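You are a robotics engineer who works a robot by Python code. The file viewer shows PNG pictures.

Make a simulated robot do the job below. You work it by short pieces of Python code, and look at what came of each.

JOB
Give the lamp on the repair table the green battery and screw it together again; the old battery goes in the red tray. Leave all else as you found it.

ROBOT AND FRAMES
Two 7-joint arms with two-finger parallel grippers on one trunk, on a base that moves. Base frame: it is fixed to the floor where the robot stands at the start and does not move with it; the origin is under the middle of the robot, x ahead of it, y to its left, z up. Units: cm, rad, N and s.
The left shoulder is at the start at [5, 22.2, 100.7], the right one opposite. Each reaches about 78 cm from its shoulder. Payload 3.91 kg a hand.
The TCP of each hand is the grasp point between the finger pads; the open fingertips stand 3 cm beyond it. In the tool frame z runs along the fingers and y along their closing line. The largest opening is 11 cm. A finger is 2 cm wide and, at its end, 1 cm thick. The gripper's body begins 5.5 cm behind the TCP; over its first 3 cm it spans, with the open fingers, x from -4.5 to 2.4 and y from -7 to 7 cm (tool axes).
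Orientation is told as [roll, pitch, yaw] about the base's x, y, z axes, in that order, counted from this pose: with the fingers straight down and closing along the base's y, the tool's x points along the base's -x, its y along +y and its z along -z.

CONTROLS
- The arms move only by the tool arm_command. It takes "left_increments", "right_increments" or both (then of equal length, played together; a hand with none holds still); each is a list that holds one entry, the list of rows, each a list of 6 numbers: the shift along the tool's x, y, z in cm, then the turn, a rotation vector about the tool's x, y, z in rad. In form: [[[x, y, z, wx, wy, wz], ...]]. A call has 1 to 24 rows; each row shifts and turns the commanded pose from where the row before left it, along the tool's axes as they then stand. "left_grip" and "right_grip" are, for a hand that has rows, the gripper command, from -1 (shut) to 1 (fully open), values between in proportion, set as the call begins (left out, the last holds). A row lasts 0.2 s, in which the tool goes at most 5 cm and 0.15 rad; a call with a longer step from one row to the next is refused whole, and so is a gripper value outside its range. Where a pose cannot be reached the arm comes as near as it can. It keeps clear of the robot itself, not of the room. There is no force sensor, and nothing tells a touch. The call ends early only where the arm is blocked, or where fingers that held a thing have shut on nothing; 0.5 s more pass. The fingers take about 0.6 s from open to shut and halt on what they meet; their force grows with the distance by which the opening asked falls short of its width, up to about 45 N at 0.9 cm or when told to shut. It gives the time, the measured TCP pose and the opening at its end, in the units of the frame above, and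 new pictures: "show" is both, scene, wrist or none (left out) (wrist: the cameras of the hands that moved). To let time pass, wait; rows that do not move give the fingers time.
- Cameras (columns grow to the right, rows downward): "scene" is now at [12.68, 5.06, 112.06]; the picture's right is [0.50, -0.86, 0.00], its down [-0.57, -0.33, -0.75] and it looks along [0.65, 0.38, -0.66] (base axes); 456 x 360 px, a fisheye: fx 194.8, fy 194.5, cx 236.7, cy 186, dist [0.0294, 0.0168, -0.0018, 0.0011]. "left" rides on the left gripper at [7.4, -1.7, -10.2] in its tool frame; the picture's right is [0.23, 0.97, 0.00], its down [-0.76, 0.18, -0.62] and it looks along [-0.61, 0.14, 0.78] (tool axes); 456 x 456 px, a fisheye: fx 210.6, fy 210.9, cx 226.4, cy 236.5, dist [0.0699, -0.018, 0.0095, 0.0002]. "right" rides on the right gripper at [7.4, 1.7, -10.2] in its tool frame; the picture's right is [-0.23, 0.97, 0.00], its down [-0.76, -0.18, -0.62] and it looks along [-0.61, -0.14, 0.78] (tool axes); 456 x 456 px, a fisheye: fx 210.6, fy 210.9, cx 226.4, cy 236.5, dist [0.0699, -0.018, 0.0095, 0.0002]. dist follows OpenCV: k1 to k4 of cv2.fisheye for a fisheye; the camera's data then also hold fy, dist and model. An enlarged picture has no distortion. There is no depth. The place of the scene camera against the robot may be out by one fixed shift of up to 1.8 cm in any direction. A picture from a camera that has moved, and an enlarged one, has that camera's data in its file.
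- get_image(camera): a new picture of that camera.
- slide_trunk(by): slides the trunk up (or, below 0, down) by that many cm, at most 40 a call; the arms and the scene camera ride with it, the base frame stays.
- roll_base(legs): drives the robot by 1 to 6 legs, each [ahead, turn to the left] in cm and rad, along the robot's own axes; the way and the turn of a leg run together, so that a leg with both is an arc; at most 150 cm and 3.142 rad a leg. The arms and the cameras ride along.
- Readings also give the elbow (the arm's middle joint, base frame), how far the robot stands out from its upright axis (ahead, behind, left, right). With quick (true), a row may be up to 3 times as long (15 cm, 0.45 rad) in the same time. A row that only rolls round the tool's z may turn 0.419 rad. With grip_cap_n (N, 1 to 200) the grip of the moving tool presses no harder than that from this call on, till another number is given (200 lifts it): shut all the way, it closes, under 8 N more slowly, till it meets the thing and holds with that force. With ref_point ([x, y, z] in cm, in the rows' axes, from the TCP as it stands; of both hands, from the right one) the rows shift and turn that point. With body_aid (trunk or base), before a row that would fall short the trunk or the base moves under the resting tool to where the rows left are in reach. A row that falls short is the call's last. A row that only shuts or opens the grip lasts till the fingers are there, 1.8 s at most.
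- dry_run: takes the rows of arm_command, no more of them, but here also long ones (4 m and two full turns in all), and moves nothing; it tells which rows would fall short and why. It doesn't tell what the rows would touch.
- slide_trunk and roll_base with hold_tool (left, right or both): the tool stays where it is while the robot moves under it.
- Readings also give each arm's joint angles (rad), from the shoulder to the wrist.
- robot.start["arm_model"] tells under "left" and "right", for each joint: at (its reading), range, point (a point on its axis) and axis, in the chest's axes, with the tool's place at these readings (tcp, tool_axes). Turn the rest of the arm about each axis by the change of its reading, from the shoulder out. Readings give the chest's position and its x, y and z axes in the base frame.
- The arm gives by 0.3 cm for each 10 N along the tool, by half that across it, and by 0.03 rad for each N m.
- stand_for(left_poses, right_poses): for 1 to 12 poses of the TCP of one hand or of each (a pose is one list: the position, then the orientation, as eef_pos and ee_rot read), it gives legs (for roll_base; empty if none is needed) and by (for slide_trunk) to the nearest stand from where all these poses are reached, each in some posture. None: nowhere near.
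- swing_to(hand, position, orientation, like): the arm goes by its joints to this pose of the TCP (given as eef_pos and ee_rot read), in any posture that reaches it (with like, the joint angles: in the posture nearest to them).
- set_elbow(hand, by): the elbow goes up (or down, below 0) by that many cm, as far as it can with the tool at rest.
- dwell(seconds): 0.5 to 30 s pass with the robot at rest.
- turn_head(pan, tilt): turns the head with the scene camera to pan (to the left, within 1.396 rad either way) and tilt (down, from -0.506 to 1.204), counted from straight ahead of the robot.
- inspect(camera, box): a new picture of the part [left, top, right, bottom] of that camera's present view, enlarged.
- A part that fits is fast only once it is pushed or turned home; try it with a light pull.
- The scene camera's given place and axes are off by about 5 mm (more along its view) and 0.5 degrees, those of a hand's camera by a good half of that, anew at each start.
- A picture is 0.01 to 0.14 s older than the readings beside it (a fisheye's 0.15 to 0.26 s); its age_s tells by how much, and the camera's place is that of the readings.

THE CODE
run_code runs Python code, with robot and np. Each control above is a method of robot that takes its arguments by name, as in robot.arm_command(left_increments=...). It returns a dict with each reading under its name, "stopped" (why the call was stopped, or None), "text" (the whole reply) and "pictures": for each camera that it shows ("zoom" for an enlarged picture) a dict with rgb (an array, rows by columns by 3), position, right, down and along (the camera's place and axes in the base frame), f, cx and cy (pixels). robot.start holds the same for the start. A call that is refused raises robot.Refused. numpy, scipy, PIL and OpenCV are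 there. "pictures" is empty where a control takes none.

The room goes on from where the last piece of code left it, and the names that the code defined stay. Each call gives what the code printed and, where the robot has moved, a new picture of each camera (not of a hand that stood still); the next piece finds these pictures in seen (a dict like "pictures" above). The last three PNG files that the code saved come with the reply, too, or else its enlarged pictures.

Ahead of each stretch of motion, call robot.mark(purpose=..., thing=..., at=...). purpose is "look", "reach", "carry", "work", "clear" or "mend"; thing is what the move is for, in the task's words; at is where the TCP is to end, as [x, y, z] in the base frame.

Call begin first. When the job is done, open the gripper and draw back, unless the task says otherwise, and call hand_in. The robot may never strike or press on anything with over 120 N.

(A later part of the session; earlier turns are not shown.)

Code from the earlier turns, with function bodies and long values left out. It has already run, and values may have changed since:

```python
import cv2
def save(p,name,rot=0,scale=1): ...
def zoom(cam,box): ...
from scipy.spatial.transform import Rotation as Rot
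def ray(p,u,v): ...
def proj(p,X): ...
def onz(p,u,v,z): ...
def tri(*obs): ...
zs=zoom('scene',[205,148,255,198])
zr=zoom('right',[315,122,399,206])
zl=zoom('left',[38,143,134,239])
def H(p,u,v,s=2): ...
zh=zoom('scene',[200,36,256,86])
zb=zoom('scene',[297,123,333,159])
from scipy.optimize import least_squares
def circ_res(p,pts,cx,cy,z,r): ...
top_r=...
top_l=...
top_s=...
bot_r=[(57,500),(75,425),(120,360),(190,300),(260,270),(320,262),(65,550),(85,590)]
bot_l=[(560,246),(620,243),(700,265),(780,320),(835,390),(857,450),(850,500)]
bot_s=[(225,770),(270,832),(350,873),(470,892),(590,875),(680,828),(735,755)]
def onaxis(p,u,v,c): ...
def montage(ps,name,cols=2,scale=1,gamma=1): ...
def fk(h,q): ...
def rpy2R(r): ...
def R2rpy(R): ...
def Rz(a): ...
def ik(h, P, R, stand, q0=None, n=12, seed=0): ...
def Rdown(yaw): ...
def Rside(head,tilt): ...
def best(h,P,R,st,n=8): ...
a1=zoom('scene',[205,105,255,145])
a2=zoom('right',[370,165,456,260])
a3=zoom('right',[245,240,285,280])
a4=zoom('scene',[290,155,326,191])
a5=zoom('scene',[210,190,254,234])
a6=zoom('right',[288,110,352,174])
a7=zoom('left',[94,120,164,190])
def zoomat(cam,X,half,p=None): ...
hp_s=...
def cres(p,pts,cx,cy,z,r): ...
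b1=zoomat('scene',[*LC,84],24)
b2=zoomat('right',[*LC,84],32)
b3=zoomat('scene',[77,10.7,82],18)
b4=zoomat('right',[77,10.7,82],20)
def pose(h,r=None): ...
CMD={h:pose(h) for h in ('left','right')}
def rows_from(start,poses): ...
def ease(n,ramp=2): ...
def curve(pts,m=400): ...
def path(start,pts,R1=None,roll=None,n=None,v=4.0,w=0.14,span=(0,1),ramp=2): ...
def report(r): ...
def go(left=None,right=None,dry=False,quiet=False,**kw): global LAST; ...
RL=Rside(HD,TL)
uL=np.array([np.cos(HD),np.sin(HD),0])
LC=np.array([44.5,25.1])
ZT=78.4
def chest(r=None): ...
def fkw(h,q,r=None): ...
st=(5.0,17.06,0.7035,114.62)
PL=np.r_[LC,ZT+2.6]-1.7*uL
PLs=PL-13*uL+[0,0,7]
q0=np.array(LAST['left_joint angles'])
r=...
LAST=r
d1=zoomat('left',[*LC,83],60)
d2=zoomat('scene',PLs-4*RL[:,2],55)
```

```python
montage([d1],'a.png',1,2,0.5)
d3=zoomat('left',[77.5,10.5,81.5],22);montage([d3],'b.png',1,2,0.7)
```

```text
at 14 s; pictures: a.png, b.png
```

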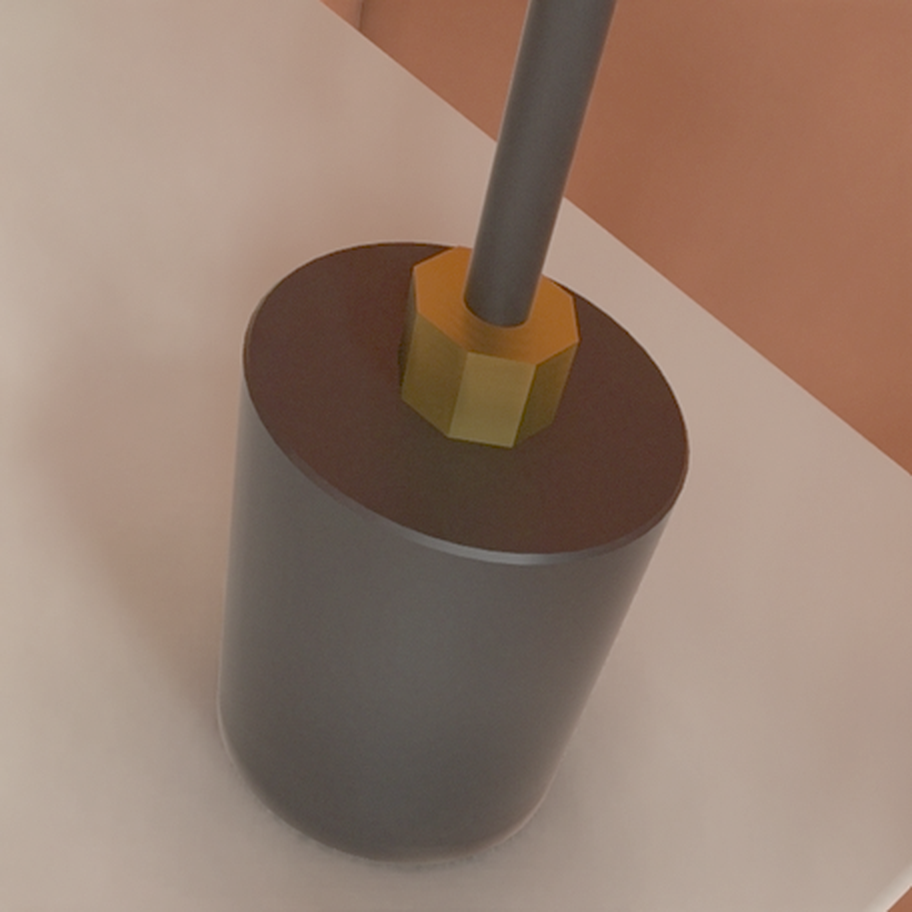

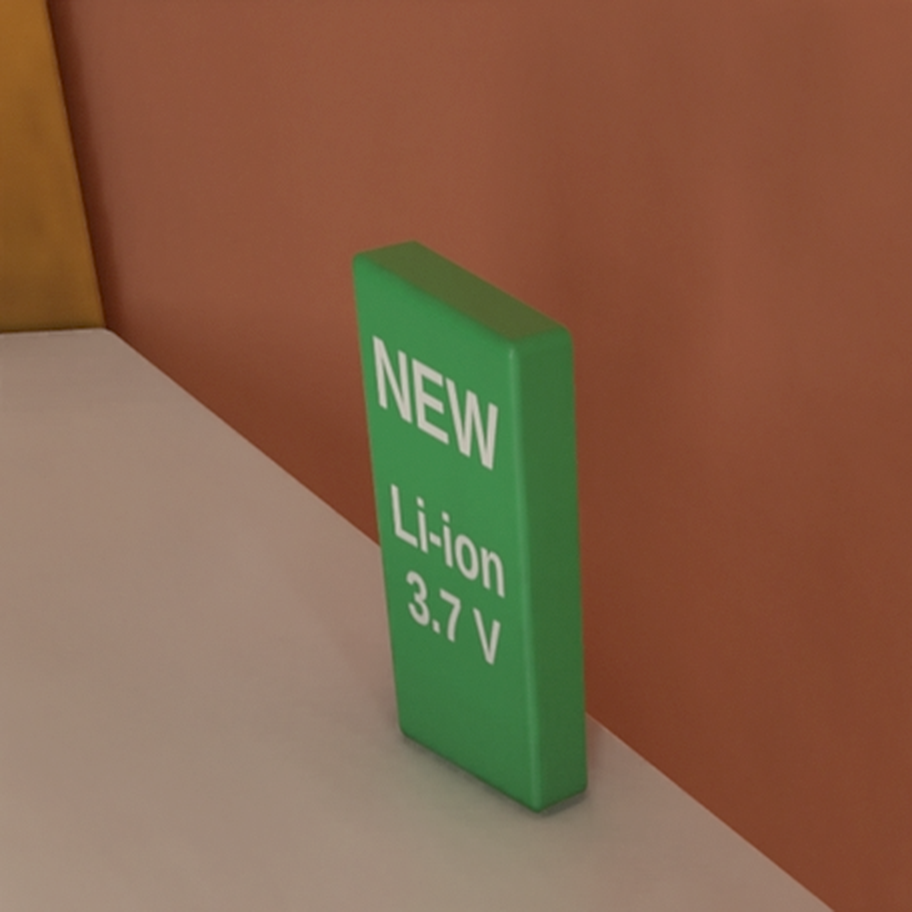

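```python
def h2(u,v): return ((u+0.5)/2-0.5,(v+0.5)/2-0.5)
V={'zs':(zs,'scene',0),'zr':(zr,'right',0),'zl':(zl,'left',0),'zb':(zb,'scene',0),'a5':(a5,'scene',1),'a6':(a6,'right',1),'a7':(a7,'left',1),'a3':(a3,'right',1),'a4':(a4,'scene',1),'a1':(a1,'scene',1),'a2':(a2,'right',1),
   'b1':(b1,'scene',2),'b2':(b2,'right',2),'b3':(b3,'scene',2),'b4':(b4,'right',2),'d1':(d1,'left',2),'d3':(d3,'left',2)}
OB=[('zs','nut',h2(462,178)),('zr','nut',h2(515,611)),('zl','nut',h2(366,649)),('a5','nut',(225,124)),('a6','nut',(260,275)),('a7','nut',(193,301)),('b1','nut',(209,134)),('b2','nut',(215,289)),('d1','nut',h2(495,303))]
for v,dd,s in [('zb',dict(NLb=(344,668),NRb=(446,676),NLt=(440,349),NRt=(544,356),FLt=(424,266),FRt=(526,274),tc=(707,305)),2),('a3',dict(NRb=(186,171),NLb=(234,152),NLt=(260,286)),1),
 ('a4',dict(NLb=(173,311),NRb=(216,315),NLt=(205,189),NRt=(253,193),FLt=(206,142),FRt=(250,146),tc=(346,108)),1),
 ('b3',dict(NLb=(189,323),NRb=(229,322),NLt=(221,197),NRt=(267,195),FLt=(197,146),FRt=(240,144),FLb=(164,272),tc=(252,71)),1),
 ('b4',dict(NRb=(272,154),NLb=(317,159),FLb=(347,222),NLt=(187,251),NRt=(139,247),FLt=(229,321),FRt=(181,314),tc=(280,434)),1),
 ('d3',dict(FLt=(351,257),FRt=(416,239),NRt=(572,329),NLt=(511,349),NLb=(537,815),NRb=(587,792),FLb=(400,734),tc=(107,329)),2)]:
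    for k,q in dd.items(): OB.append((v,k,h2(*q) if s==2 else q))
CI=[('zr','top',[h2(*q) for q in top_r]),('zl','top',[h2(*q) for q in top_l]),('zs','top',[h2(*q) for q in top_s]),('zr','bot',[h2(*q) for q in bot_r]),('zl','bot',[h2(*q) for q in bot_l]),('zs','bot',[h2(*q) for q in bot_s]),
 ('d1','top',[h2(*q) for q in [(243,355),(265,297),(320,256),(400,241),(590,303),(650,363),(689,450),(668,515),(610,549),(530,560),(430,542),(340,495),(270,430)]]),
 ('d1','bot',[h2(*q) for q in [(219,730),(250,790),(310,838),(400,862),(470,854),(530,818)]])]
def corr(p,cam,mount,head=0.7035,extra=None):
    q=dict(p);A=np.stack([p['right'],p['down'],p['along']],1);U,_,Vt=np.linalg.svd(A);A=U@Vt;m=mount[cam]
    pos=np.array(p['position'])+A@m[:3];A=A@Rot.from_rotvec(m[3:6]).as_matrix()
    if cam=='scene': pos=pos+Rz(head)@mount['shift']
    if extra is not None: pos,A=extra(pos,A)
    q['position']=pos;q['right'],q['down'],q['along']=A.T;return q
def unpack(x):
    mount={'scene':x[0:6],'left':x[6:12],'right':x[12:18],'shift':x[18:21]}
    return mount,x[21:24],x[24:]
def model(g):
    lx,ly,zn,ztop,rs,zt,bx,by,ba,bl,bw,bh,tx,ty=g
    P={'nut':np.array([lx,ly,zn]),'tc':np.array([tx,ty,zt])}
    for a,sa in (('N',-1),('F',1)):
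        for b,sb in (('L',1),('R',-1)):
            for c_,sc_ in (('b',0),('t',1)): P[a+b+c_]=np.array([bx,by,zt])+Rz(ba)@np.array([sa*bl/2,sb*bw/2,sc_*bh])
    return P
def resid(x):
    mount,od,g=unpack(x);P=model(g);W={}
    for k,(p,cam,s) in V.items():
        ex=(lambda pos,A:(Rz(od[2])@pos+[od[0],od[1],0],Rz(od[2])@A)) if s<2 else None
        W[k]=corr(p,cam,mount,0 if s<2 else 0.7035,ex)
    res=[]
    for v,k,q in OB:
        o,d=ray(W[v],*q);e=P[k]-o;dist=np.linalg.norm(e);res+=list(np.cross(d,e)/(0.03+0.0012*dist))
    for v,k,pts in CI:
        z=g[3] if k=='top' else g[5]+0.1
        res+=list(np.array(cres(W[v],pts,g[0],g[1],z,g[4]))/0.15)
    sig=np.r_[.35,.35,.6,[.006]*3,.2,.2,.3,[.004]*3,.2,.2,.3,[.004]*3,[.7]*3,.15,.15,.004]
    return np.r_[res,x[:24]/sig]
x0=np.r_[np.zeros(24),44.5,25,87.8,86.3,3.8,78.4,77.7,10.5,0.33,3.7,1.8,6.5,96,8]
f=least_squares(resid,x0);MOUNT,od,G=unpack(f.x);sd=np.sqrt(np.diag(np.linalg.inv(f.jac.T@f.jac)))
print(MOUNT,od);print(G);print(sd[24:]);print(np.std(f.fun))
```

```text
{'scene': array([ 0.159,  0.279, -0.148,  0.006,  0.001,  0.001]), 'left': array([ 0.26 , -0.143, -0.09 ,  0.002,  0.003,  0.002]), 'right': array([ 0.16 , -0.103,  0.138,  0.005, -0.   , -0.001]), 'shift': array([ 0.016,  0.067, -0.623])} [ 0.021  0.137 -0.001]
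[44.333 25.157 87.567 86.103  3.797 78.207 77.116 10.678  0.286  3.496
  1.785  6.503 95.79   7.809]
[0.133 0.108 0.171 0.168 0.024 0.185 0.226 0.18  0.015 0.068 0.045 0.046
 0.344 0.233]
0.3712976301574997
at 14 s; pictures: none, as the robot has not moved
```

```python
LC=G[:2].copy();ZT=G[5]
def C(p,cam): return corr(p,cam,MOUNT)
zhc=corr(zh,'scene',MOUNT,0)
for q in [(138,245),(778,243),(158,467),(771,460),(366,592),(573,591)]:
    print(q,np.array(onaxis(*H(zhc,*q),LC-od[:2])))
PL=np.r_[LC,ZT+2.6]-1.7*uL
rp=path(CMD['right'],[[34,42,119],[*LC,120],[*LC,115]],roll=4.7,w=0.40)
lp=path(CMD['left'],[PL-4*uL+[0,0,1.5],PL],RL,n=len(rp))
go(lp,rp,dry=True)
robot.mark(purpose='reach',thing='lamp base and lamp head',at=[float(x) for x in PL])
try: go(lp,rp)
except robot.Refused as e: print('refused',e)
```

```text
(138, 245) [110.943   4.054]
(778, 243) [110.959  -3.811]
(158, 467) [108.777   4.071]
(771, 460) [108.826  -3.837]
(366, 592) [107.409   1.492]
(573, 591) [107.408  -1.271]
14 rows: every row is in reach
refused row 2 steps farther than a row can; nothing moved
at 14 s; pictures: scene
```

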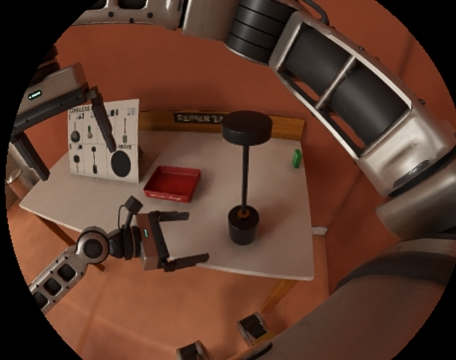

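```python
rp=path(CMD['right'],[[34,42,118],[*LC,118]],roll=3.2,w=0.148,ramp=1)
lp=path(CMD['left'],[PL-4*uL+[0,0,1.5],PL],RL,n=len(rp))
print(len(rp))
go(lp,rp)
def overlay(p,polys,col=(0,255,0),s=2,gamma=0.6):
    im=cv2.resize((255*(np.asarray(p['rgb'])/255.)**gamma).astype(np.uint8),None,fx=s,fy=s,interpolation=cv2.INTER_CUBIC)
    for X in polys:
        uv=(proj(p,X)+0.5)*s-0.5
        if len(uv)==1: cv2.drawMarker(im,tuple(int(round(a)) for a in uv[0]),col,cv2.MARKER_CROSS,12,1)
        else: cv2.polylines(im,[np.round(uv*16).astype(np.int32)],False,col,1,cv2.LINE_AA,4)
    return im
def ring(c,z,r,n=60): a=np.linspace(0,2*np.pi,n+1);return np.stack([c[0]+r*np.cos(a),c[1]+r*np.sin(a),np.full(n+1,z)],1)
e1=C(zoomat('left',[*LC,82],110),'left');e2=C(zoomat('right',[*LC,110],75),'right');e3=C(zoomat('scene',[*LC,82],35),'scene')
save(overlay(e1,[ring(LC,86.1,3.8),ring(LC,ZT,3.8)]),'a.png');save(overlay(e2,[ring(LC,111,3.95),ring(LC,108.8,3.95)]),'b.png');save(overlay(e3,[ring(LC,86.1,3.8),ring(LC,ZT,3.8)]),'c.png')
```

```text
23
left pos [43.19 26.36 80.79] rot [0.005 1.097 2.272] open 10.97 dP [-0.05  -0.099 -0.017] dR [ 0.     0.003 -0.001] 
   q [ 0.689  0.188 -1.33   1.499  1.349 -0.55   2.412] elbow [6.64, 52.41, 92.17]
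right pos [ 44.38  25.2  118.02] rot [-0.001  0.005 -2.495] open 10.99 dP [0.047 0.043 0.02 ] dR [ 0.005 -0.004  0.001] 
   q [ 2.447  0.819 -1.874  1.887 -0.911  1.731  1.087] elbow [47.11, -2.78, 131.14]
stopped None clock 19.1 chest [5.03, 17.08, 114.67]
at 19 s; pictures: scene, right, left, a.png, b.png, c.png
```

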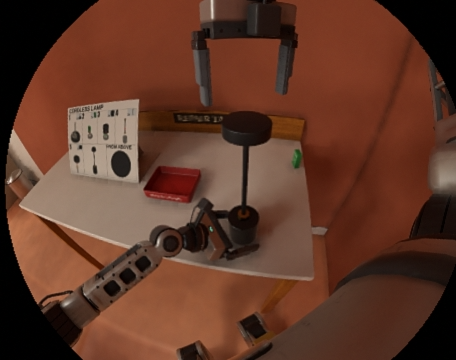

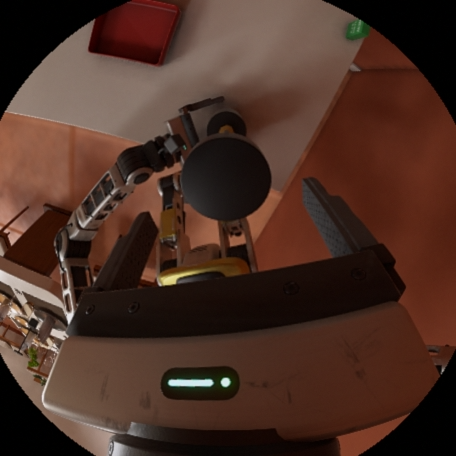

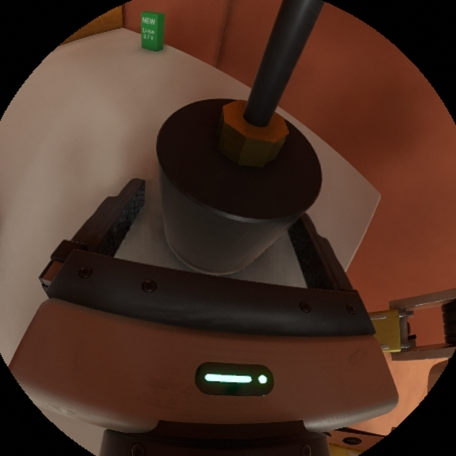

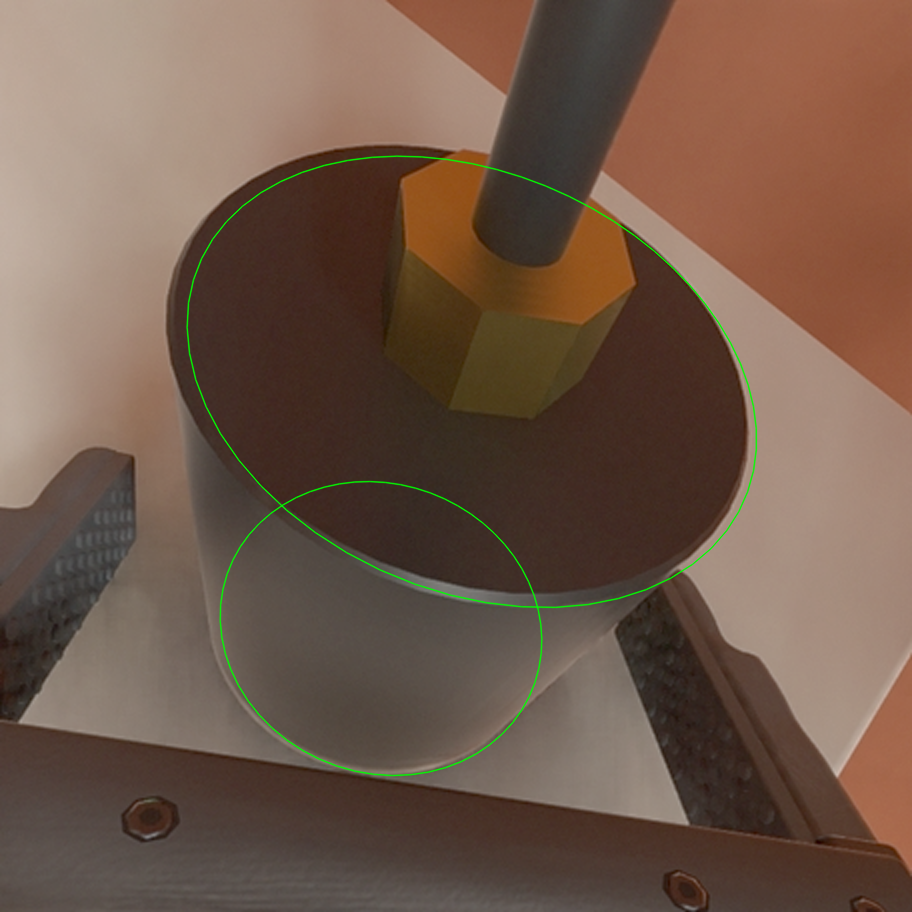

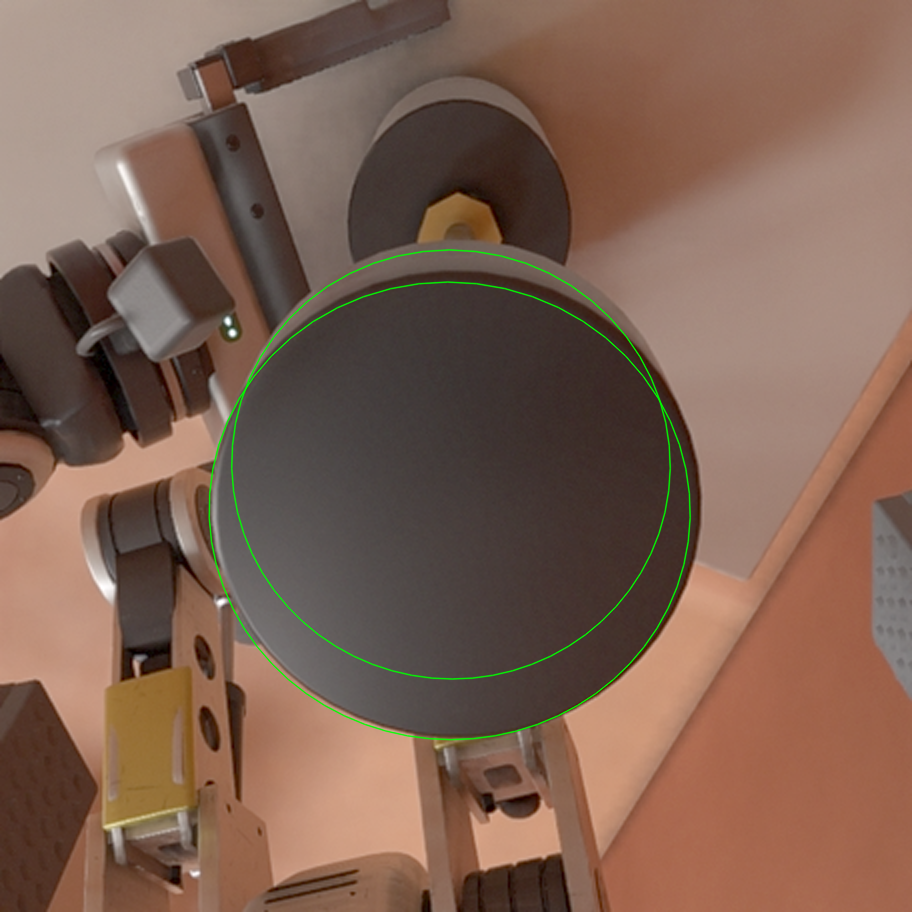

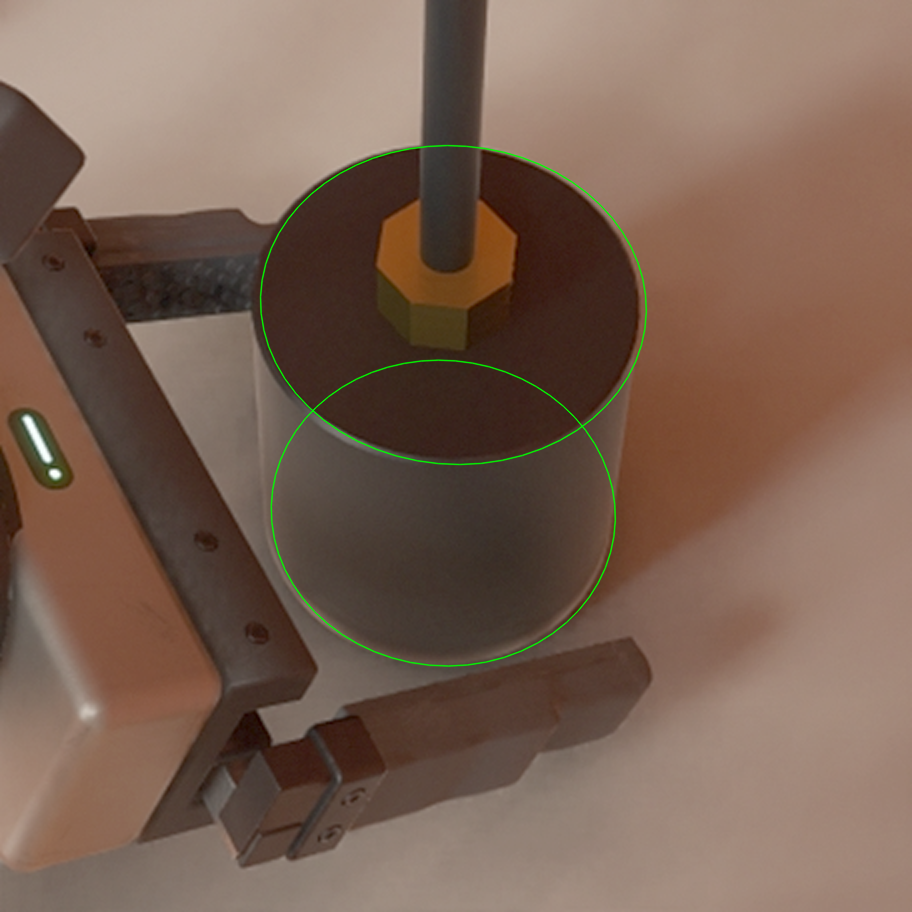

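```python
def zpx(cam,u,v,half): 
    return zoom(cam,[max(0,u-half),max(0,v-half),min(456,u+half),min(456 if cam!='scene' else 360,v+half)])
FZ={'left':[zpx('left',*q,20) for q in [(86,272),(150,286),(305,307),(350,310),(140,192),(296,221)]],
    'right':[zpx('right',*q,20) for q in [(90,309),(133,307),(291,288),(358,274),(152,221),(306,190)]]}
montage(FZ['left'],'a.png',3,1,0.5);montage(FZ['right'],'b.png',3,1,0.5)
FZpose={h:pose(h) for h in FZ}
```

```text
at 19 s; pictures: a.png, b.png
```

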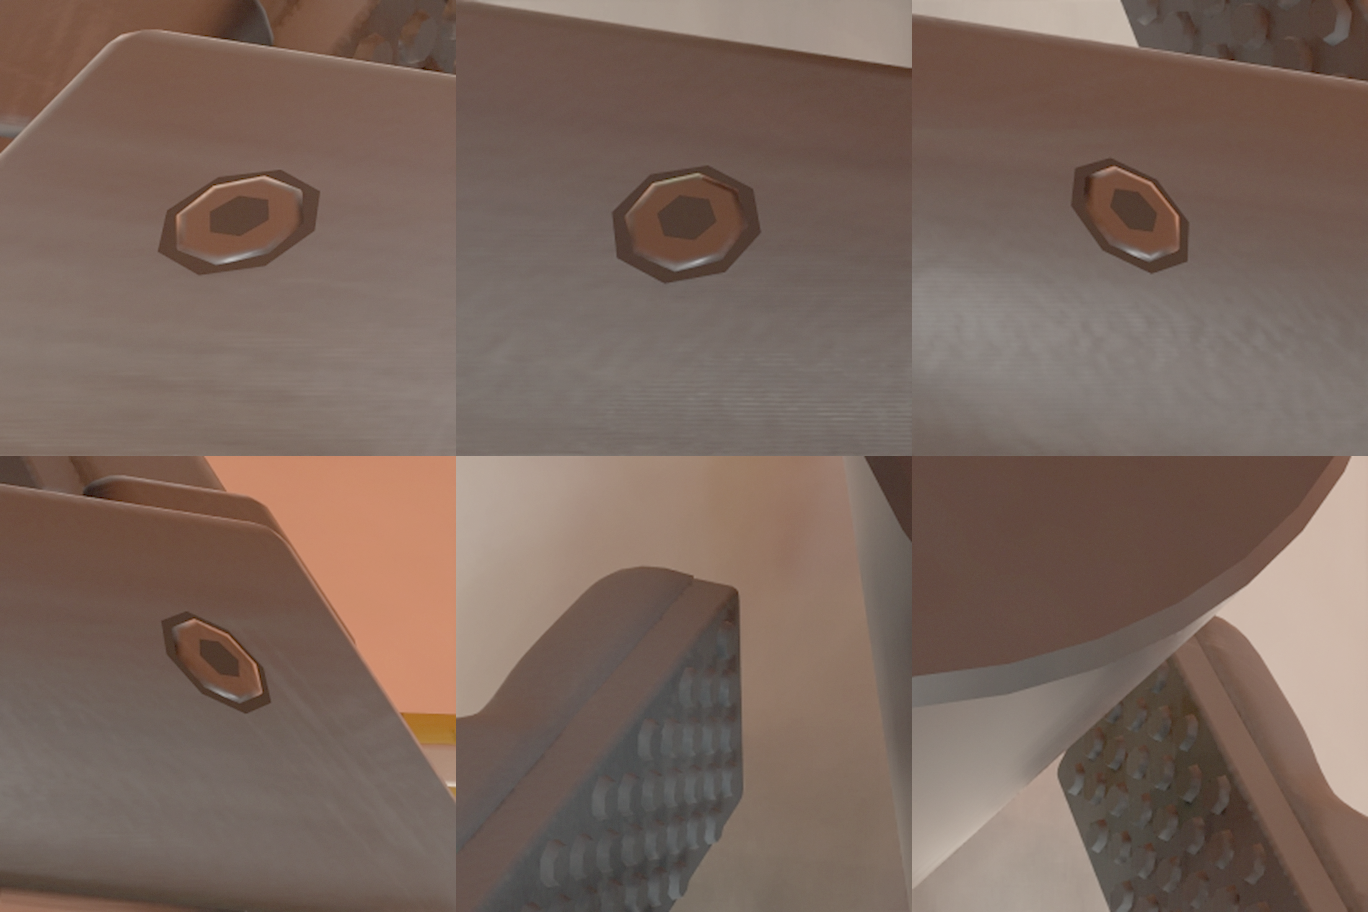

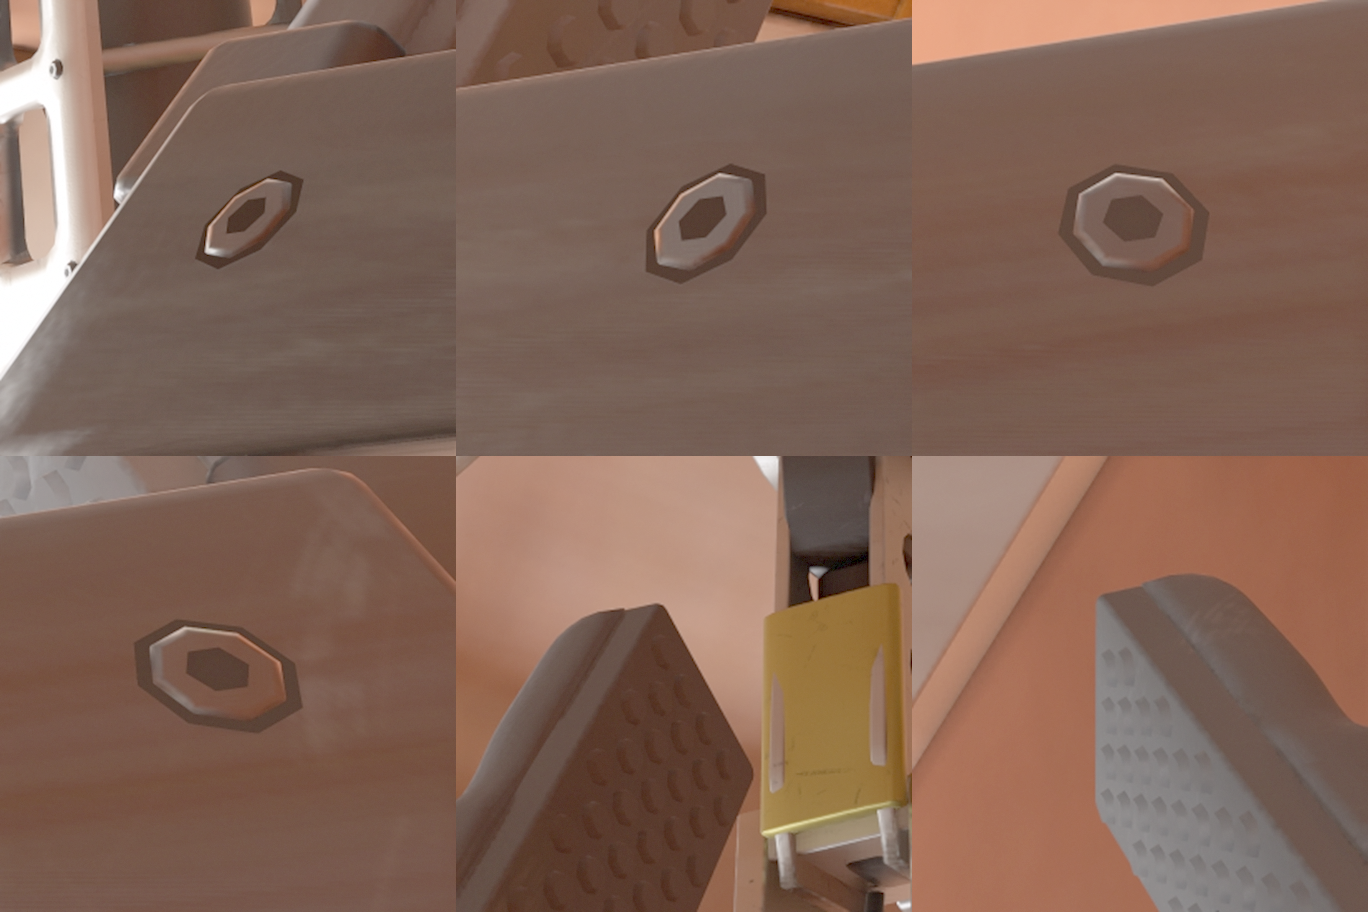

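```python
FO={'left':[(0,(240,215),'s',-2),(1,(231,217),'s',-1),(2,(222,210),'s',1),(3,(219,201),'s',2),(4,(283,132),'t',(1,-1)),(4,(287,342),'t',(-1,-1)),(5,(144,311),'t',(-1,1))],
    'right':[(0,(246,216),'s',-2),(1,(246,218),'s',-1),(2,(221,218),'s',1),(3,(218,212),'s',2),(4,(205,146),'t',(1,-1)),(4,(298,319),'t',(-1,-1)),(5,(185,140),'t',(1,1)),(5,(184,352),'t',(-1,1))]}
# raw (uncorrected) new views
e1r=zoomat('left',[*LC,82],110);e2r=zoomat('right',[*LC,110],75);e3r=zoomat('scene',[*LC,82],35)
V.update({'e1':(e1r,'left',2),'e2':(e2r,'right',2),'e3':(e3r,'scene',2)})
OB+=[('e1','nut',h2(522,228)),('e3','nut',h2(447,250))]
CI+=[('e1','top',[h2(*q) for q in [(167,320),(190,240),(260,176),(340,149),(420,147),(660,255),(720,335),(748,430),(725,520),(660,578),(560,606),(450,597),(350,555),(250,480),(185,395)]]),
     ('e1','bot',[h2(*q) for q in [(215,665),(255,725),(320,763),(390,772),(460,757),(520,715)]]),
     ('e2','top',[h2(*q) for q in [(349,225),(362,160),(400,118),(460,99),(520,118),(558,160),(571,220)]])]
def resid2(x):
    r=list(resid(x[:38]));mount=unpack(x[:38])[0];sx,sz,sa,sb,tw,ty=x[38:]
    for h in FO:
        P,R=FZpose[h]
        for i,q,k,j in FO[h]:
            o,d=ray(corr(FZ[h][i],h,mount),*q)
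            X=np.array([sx,np.sign(j)*(sa if abs(j)==1 else sb),sz]) if k=='s' else np.array([j[0]*tw,j[1]*ty,3.0])
            r+=list(np.cross(d,P+R@X-o)/(0.015 if k=='s' else 0.04))
    r+=[(tw-1)/0.1,(ty-5.5)/0.05]
    return np.array(r)
f=least_squares(resid2,np.r_[f.x[:38],1.8,-6.3,3,5,1,5.5]);MOUNT,od,G=unpack(f.x[:38]);sd=np.sqrt(np.diag(np.linalg.inv(f.jac.T@f.jac)))
print(MOUNT,od);print(G);print(sd[24:]);print(np.std(f.fun),f.x[38:]);print(np.round(f.fun[-47:],1))
```

```text
{'scene': array([ 0.286,  0.255, -0.049,  0.006,  0.   ,  0.   ]), 'left': array([ 0.501, -0.144,  0.086,  0.003, -0.001,  0.   ]), 'right': array([ 0.07 , -0.071,  0.115,  0.005,  0.   ,  0.001]), 'shift': array([-0.171,  0.067, -0.609])} [-0.04  -0.074 -0.001]
[44.368 25.015 87.465 85.968  3.836 78.039 77.295 10.476  0.289  3.513
  1.789  6.518 96.047  7.622]
[0.034 0.041 0.069 0.066 0.019 0.089 0.105 0.087 0.014 0.066 0.045 0.043
 0.208 0.135 0.069 0.069 0.032 0.058 0.017 0.028]
0.52786060648594 [ 2.286 -6.44   2.571  4.684  0.981  5.619]
[-0.6 -0.5 -0.4 -0.1 -0.8 -0.   0.3 -0.1 -0.   0.1  0.7 -0.6 -1.2  0.4
 -1.  -1.5  0.4 -1.  -0.4  1.5 -1.2 -0.1 -0.3  0.1 -0.   0.1  0.  -0.
  0.3 -0.3 -0.4  0.3 -0.3  0.1 -0.3 -0.1 -0.  -0.7 -0.   0.6 -0.3  0.
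  0.4 -0.4  0.1 -0.2  2.4]
at 19 s; pictures: 094_zoom.png, 096_zoom.png, 098_zoom.png
```

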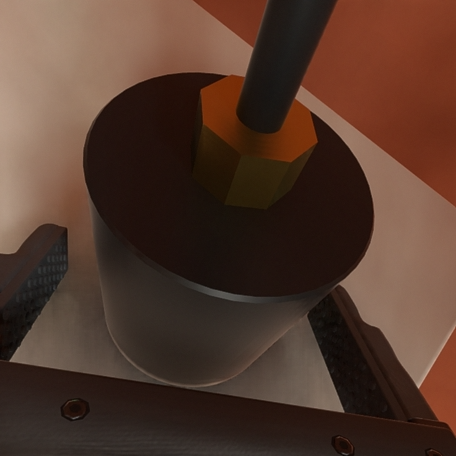

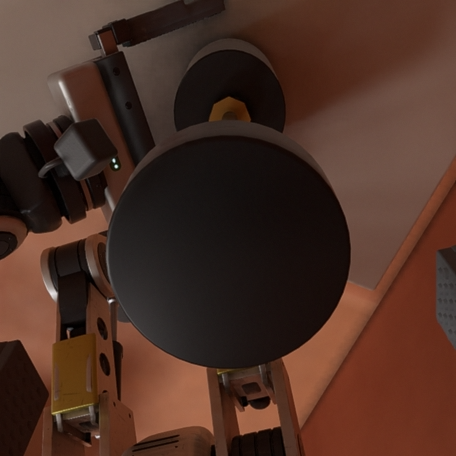

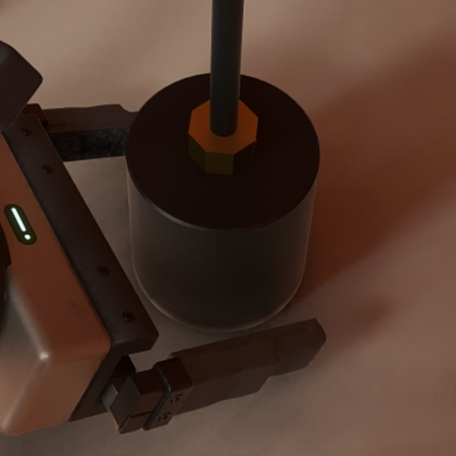

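```python
LC=G[:2].copy();ZT=G[5]
e2=C(e2r,'right')
hp=[h2(*q) for q in [(210,510),(235,615),(300,692),(400,735),(500,735),(600,695),(675,610),(701,500),(670,395),(580,305),(450,272),(320,308),(238,400)]]
fh=least_squares(lambda x:cres(e2,hp,*x)+cres(corr(a1,'scene',MOUNT,0),hp_s,*x),[44.4,25,111,3.95]);print('head',fh.x,np.std(fh.fun))
fh=least_squares(lambda x:cres(e2,hp,x[0],x[1],110.85,x[2]),[44.4,25,3.95]);print('head',fh.x,np.std(fh.fun))
HC=(fh.x[:2]+LC)/2
PL=PL+[0,0,-0.22]
robot.mark(purpose='reach',thing='lamp head',at=[float(HC[0]),float(HC[1]),110.3])
rp=path(CMD['right'],[[*HC,110.3]],roll=1.5,w=0.148,ramp=1)
lp=path(CMD['left'],[PL],RL,n=3)
go(lp,rp)
def still(h,n=1): return [CMD[h]]*n
r=go(still('left'),still('right'),left_grip=-1,right_grip=-1,grip_cap_n=45)
```

```text
head [ 44.265  25.144 110.83    4.054] 0.06251815150556343
head [44.284 25.126  4.076] 0.026546731456623562
left pos [43.19 26.56 80.55] rot [0.003 1.097 2.27 ] open 10.97 dP [-0.05   0.101 -0.037] dR [ 0.001  0.003 -0.002] 
   q [ 0.688  0.188 -1.33   1.496  1.353 -0.548  2.405] elbow [6.72, 52.36, 92.08]
right pos [ 44.49  25.08 110.13] rot [-0.002  0.001  2.288] open 10.99 dP [ 0.164  0.009 -0.17 ] dR [ 0.002 -0.002  0.001] 
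   q [ 2.51   0.817 -2.159  2.056 -0.97   1.457  2.573] elbow [46.88, -3.23, 131.2]
stopped None clock 21.9 chest [5.04, 17.07, 114.61]
left pos [43.19 26.56 80.55] rot [0.003 1.097 2.27 ] open 7.62 dP [-0.05   0.101 -0.037] dR [ 0.001  0.003 -0.002] 
   q [ 0.688  0.188 -1.33   1.496  1.354 -0.548  2.403] elbow [6.72, 52.36, 92.08]
right pos [ 44.49  25.09 110.14] rot [-0.002  0.003  2.287] open 7.89 dP [ 0.164  0.019 -0.16 ] dR [ 0.    -0.004 -0.   ] 
   q [ 2.51   0.817 -2.159  2.056 -0.97   1.457  2.574] elbow [46.88, -3.23, 131.2]
stopped None clock 22.9 chest [5.04, 17.07, 114.61]
at 23 s; pictures: scene, right, left
```

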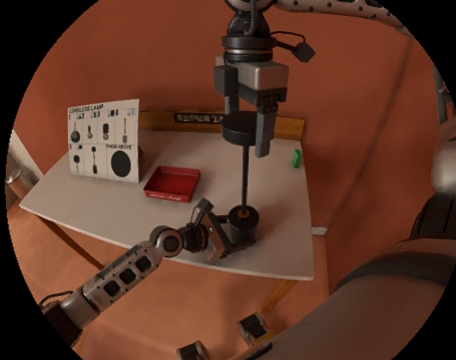

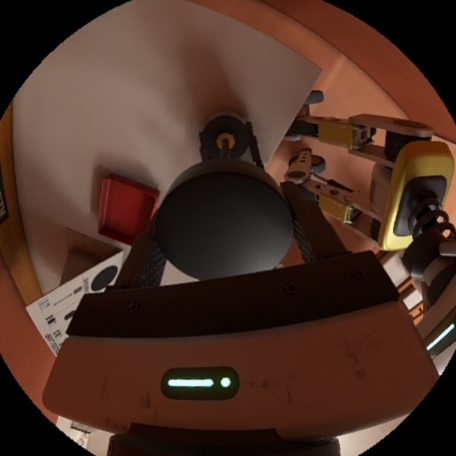

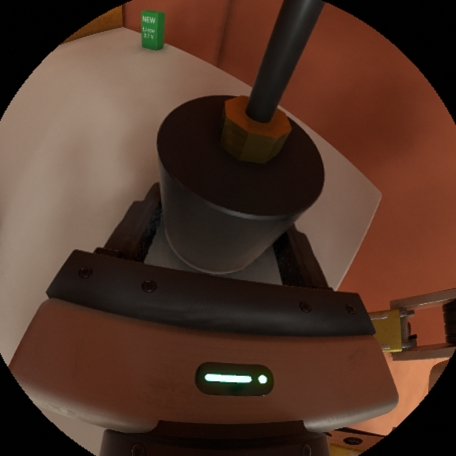

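```python
def views(zs_=107.8):
    return [zoomat('left',[*LC,87],60),zoomat('scene',[*LC,87],20),zoomat('scene',[*LC,zs_],38),zpx('right',228,200,95)]
v0=views()
robot.mark(purpose='work',thing='unscrew the lamp',at=[float(x) for x in CMD['right'][0]])
r=go(None,path(CMD['right'],[CMD['right'][0]+[0,0,0.05]],roll=-1.18,w=0.148,ramp=1))
v1=views()
montage(v0+v1,'a.png',4,0.85,0.6)
```

```text
left pos [43.19 26.56 80.55] rot [-0.002  1.098  2.267] open 7.62 dP [-0.05   0.101 -0.037] dR [ 0.002  0.    -0.   ] 
   q [ 0.688  0.188 -1.33   1.496  1.354 -0.546  2.4  ] elbow [6.72, 52.36, 92.08]
right pos [ 44.4   25.12 110.32] rot [-0.001  0.003 -2.817] open 7.89 dP [ 0.074  0.049 -0.03 ] dR [ 0.003 -0.003 -0.001] 
   q [ 2.353  0.876 -1.963  2.061 -1.045  1.559  1.461] elbow [48.6, -3.49, 128.53]
stopped None clock 25.7 chest [5.04, 17.06, 114.65]
at 26 s; pictures: scene, right, a.png
```

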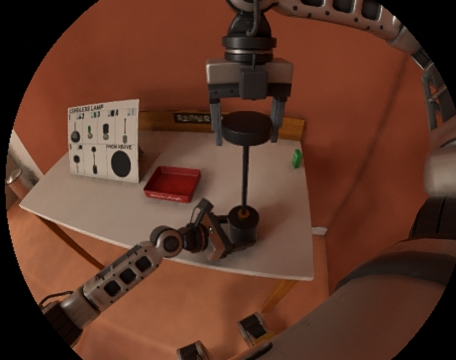

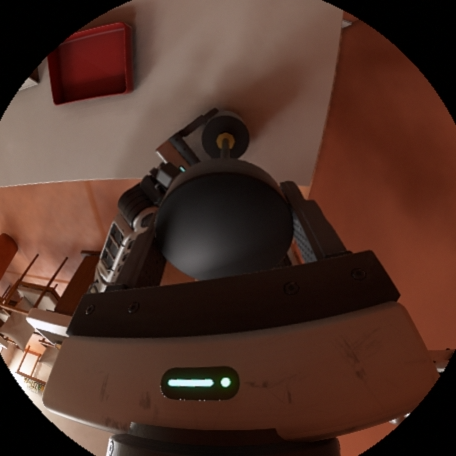

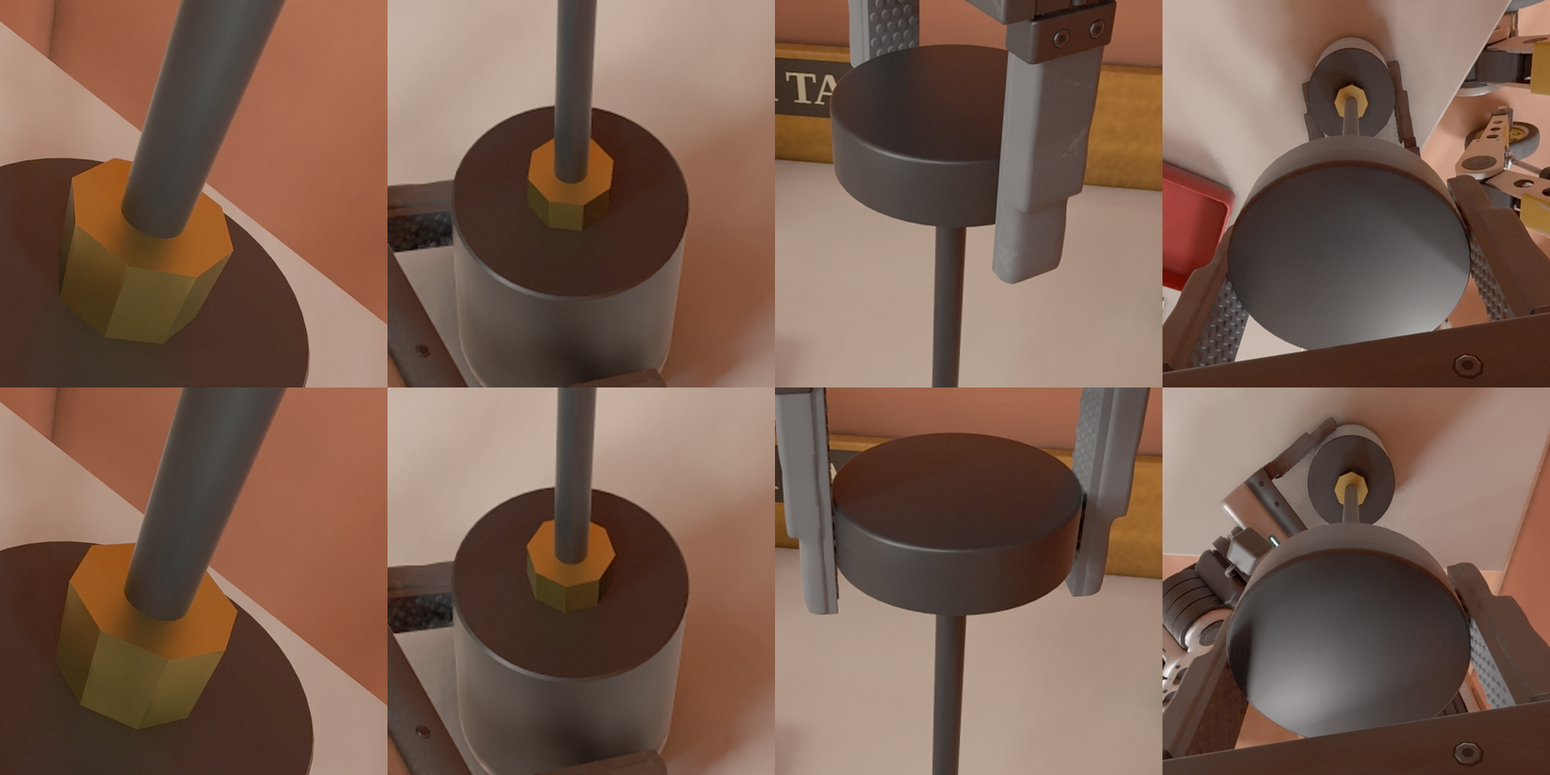

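```python
print([(v['cx'],v['cy'],v['f']) for v in v0],[(v['cx'],v['cy'],v['f']) for v in v1])
montage([v0[0]],'a.png',1,2,0.5);montage([v1[0]],'b.png',1,2,0.5)
```

```text
[(89.2, 598.1, 538.9), (152.7, -40.9, 1701.1), (153.3, 489.0, 1074.2), (223.5, 322.2, 422.7)] [(92.1, 596.3, 543.0), (152.7, -49.5, 1701.1), (153.3, 489.0, 1074.2), (223.5, 322.2, 422.7)]
at 26 s; pictures: a.png, b.png
```

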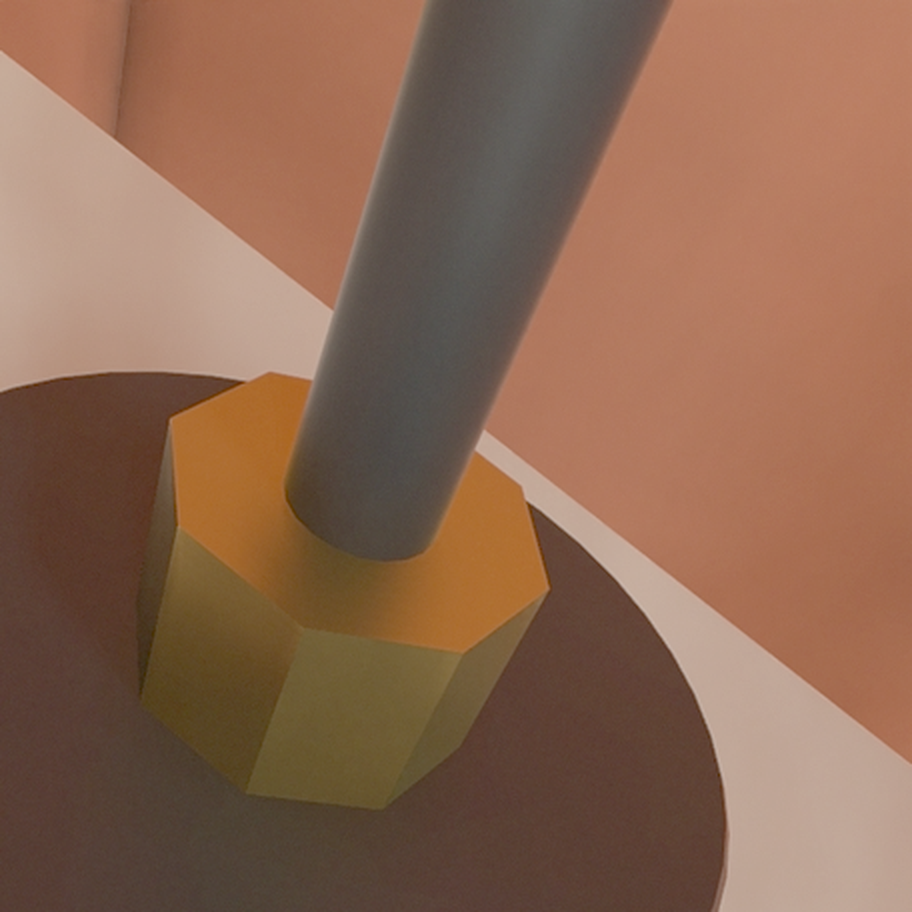

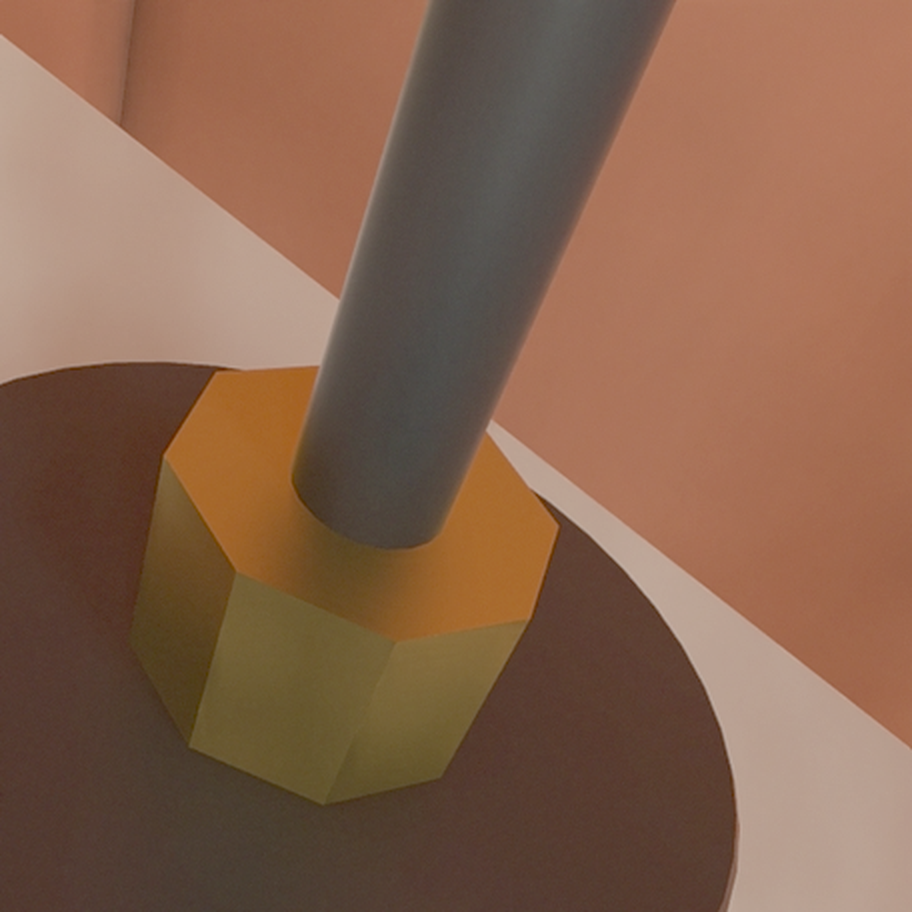

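```python
LCAM=C(v0[0],'left')
def FL(p):
    q=dict(p)
    for k in ('position','right','down','along'): q[k]=LCAM[k]
    return q
def fitnut(p,top,bot,rn=1.41,hn=1.5,free=False):
    def f(x):
        r=[];R_=x[4] if free else rn;h_=x[5] if free else hn
        for dd,dz in ((top,0),(bot,-h_)):
            for k,q in dd.items():
                a=x[3]+k*np.pi/4;r+=list(proj(p,[x[0]+R_*np.cos(a),x[1]+R_*np.sin(a),x[2]+dz])[0]-h2(*q))
        if free: r.append((x[2]-87.47)*100)
        return r
    s=least_squares(f,[*LC,87.5,0.5]+([rn,hn] if free else []));return s.x,np.std(s.fun)
n0=fitnut(FL(v0[0]),{0:(272,373),1:(169,419),2:(178,526),3:(302,629),4:(461,653),5:(549,589),6:(522,487)},{2:(139,694),3:(247,793),4:(384,809),5:(461,745)},free=True);print(n0)
RN,HN=n0[0][4:6]
n1=fitnut(FL(v1[0]),{0:(217,371),1:(164,457),2:(237,572),3:(396,641),4:(527,619),5:(558,526)},{1:(130,644),2:(190,747),3:(324,804),4:(441,777)},RN,HN);print(n1)
```

```text
(array([44.386, 24.95 , 87.47 , -0.334,  1.42 ,  1.373]), np.float64(0.8241025569798166))
(array([44.378, 24.973, 87.5  ,  0.071]), np.float64(1.1754721291198151))
at 26 s; pictures: none, as the robot has not moved
```

```python
def screw(ang,dz,w=0.38,**kw):
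    try: return go(None,path(CMD['right'],[CMD['right'][0]+[0,0,dz]],roll=ang,w=w,ramp=1),**kw)
    except robot.Refused as e:
        print('refused',e)
        return go(None,path(CMD['right'],[CMD['right'][0]+[0,0,dz]],roll=ang,w=0.149,ramp=0),**kw)
go(None,path(CMD['right'],[CMD['right'][0]],roll=-4.2,w=0.38,ramp=1),dry=True)
r=screw(-4.2,0.14)
NB=[196,70,316,190]
def nutview(): return FL(zoom('left',NB))
def octa(x,rn=None,hn=None):
    rn=rn or RN;hn=hn or HN;a=x[3]+np.arange(9)*np.pi/4
    return [np.stack([x[0]+rn*np.cos(a),x[1]+rn*np.sin(a),np.full(9,x[2]+dz)],1) for dz in (0,-hn)]
v2=nutview();montage([v2],'a.png',1,2,0.5)
```

```text
13 rows: every row is in reach
left pos [43.21 26.58 80.55] rot [0.    1.099 2.27 ] open 7.62 dP [-0.03   0.121 -0.037] dR [0.    0.    0.001] 
   q [ 0.688  0.188 -1.33   1.496  1.353 -0.548  2.403] elbow [6.72, 52.36, 92.08]
right pos [ 44.35  25.01 110.41] rot [-0.001  0.     1.381] open 7.89 dP [ 0.024 -0.061 -0.08 ] dR [ 0.001 -0.001 -0.003] 
   q [ 1.948  0.913 -1.482  2.056 -1.18   1.799 -2.623] elbow [51.78, -1.63, 121.98]
stopped None clock 28.7 chest [5.05, 17.06, 114.65]
at 29 s; pictures: scene, right, a.png
```

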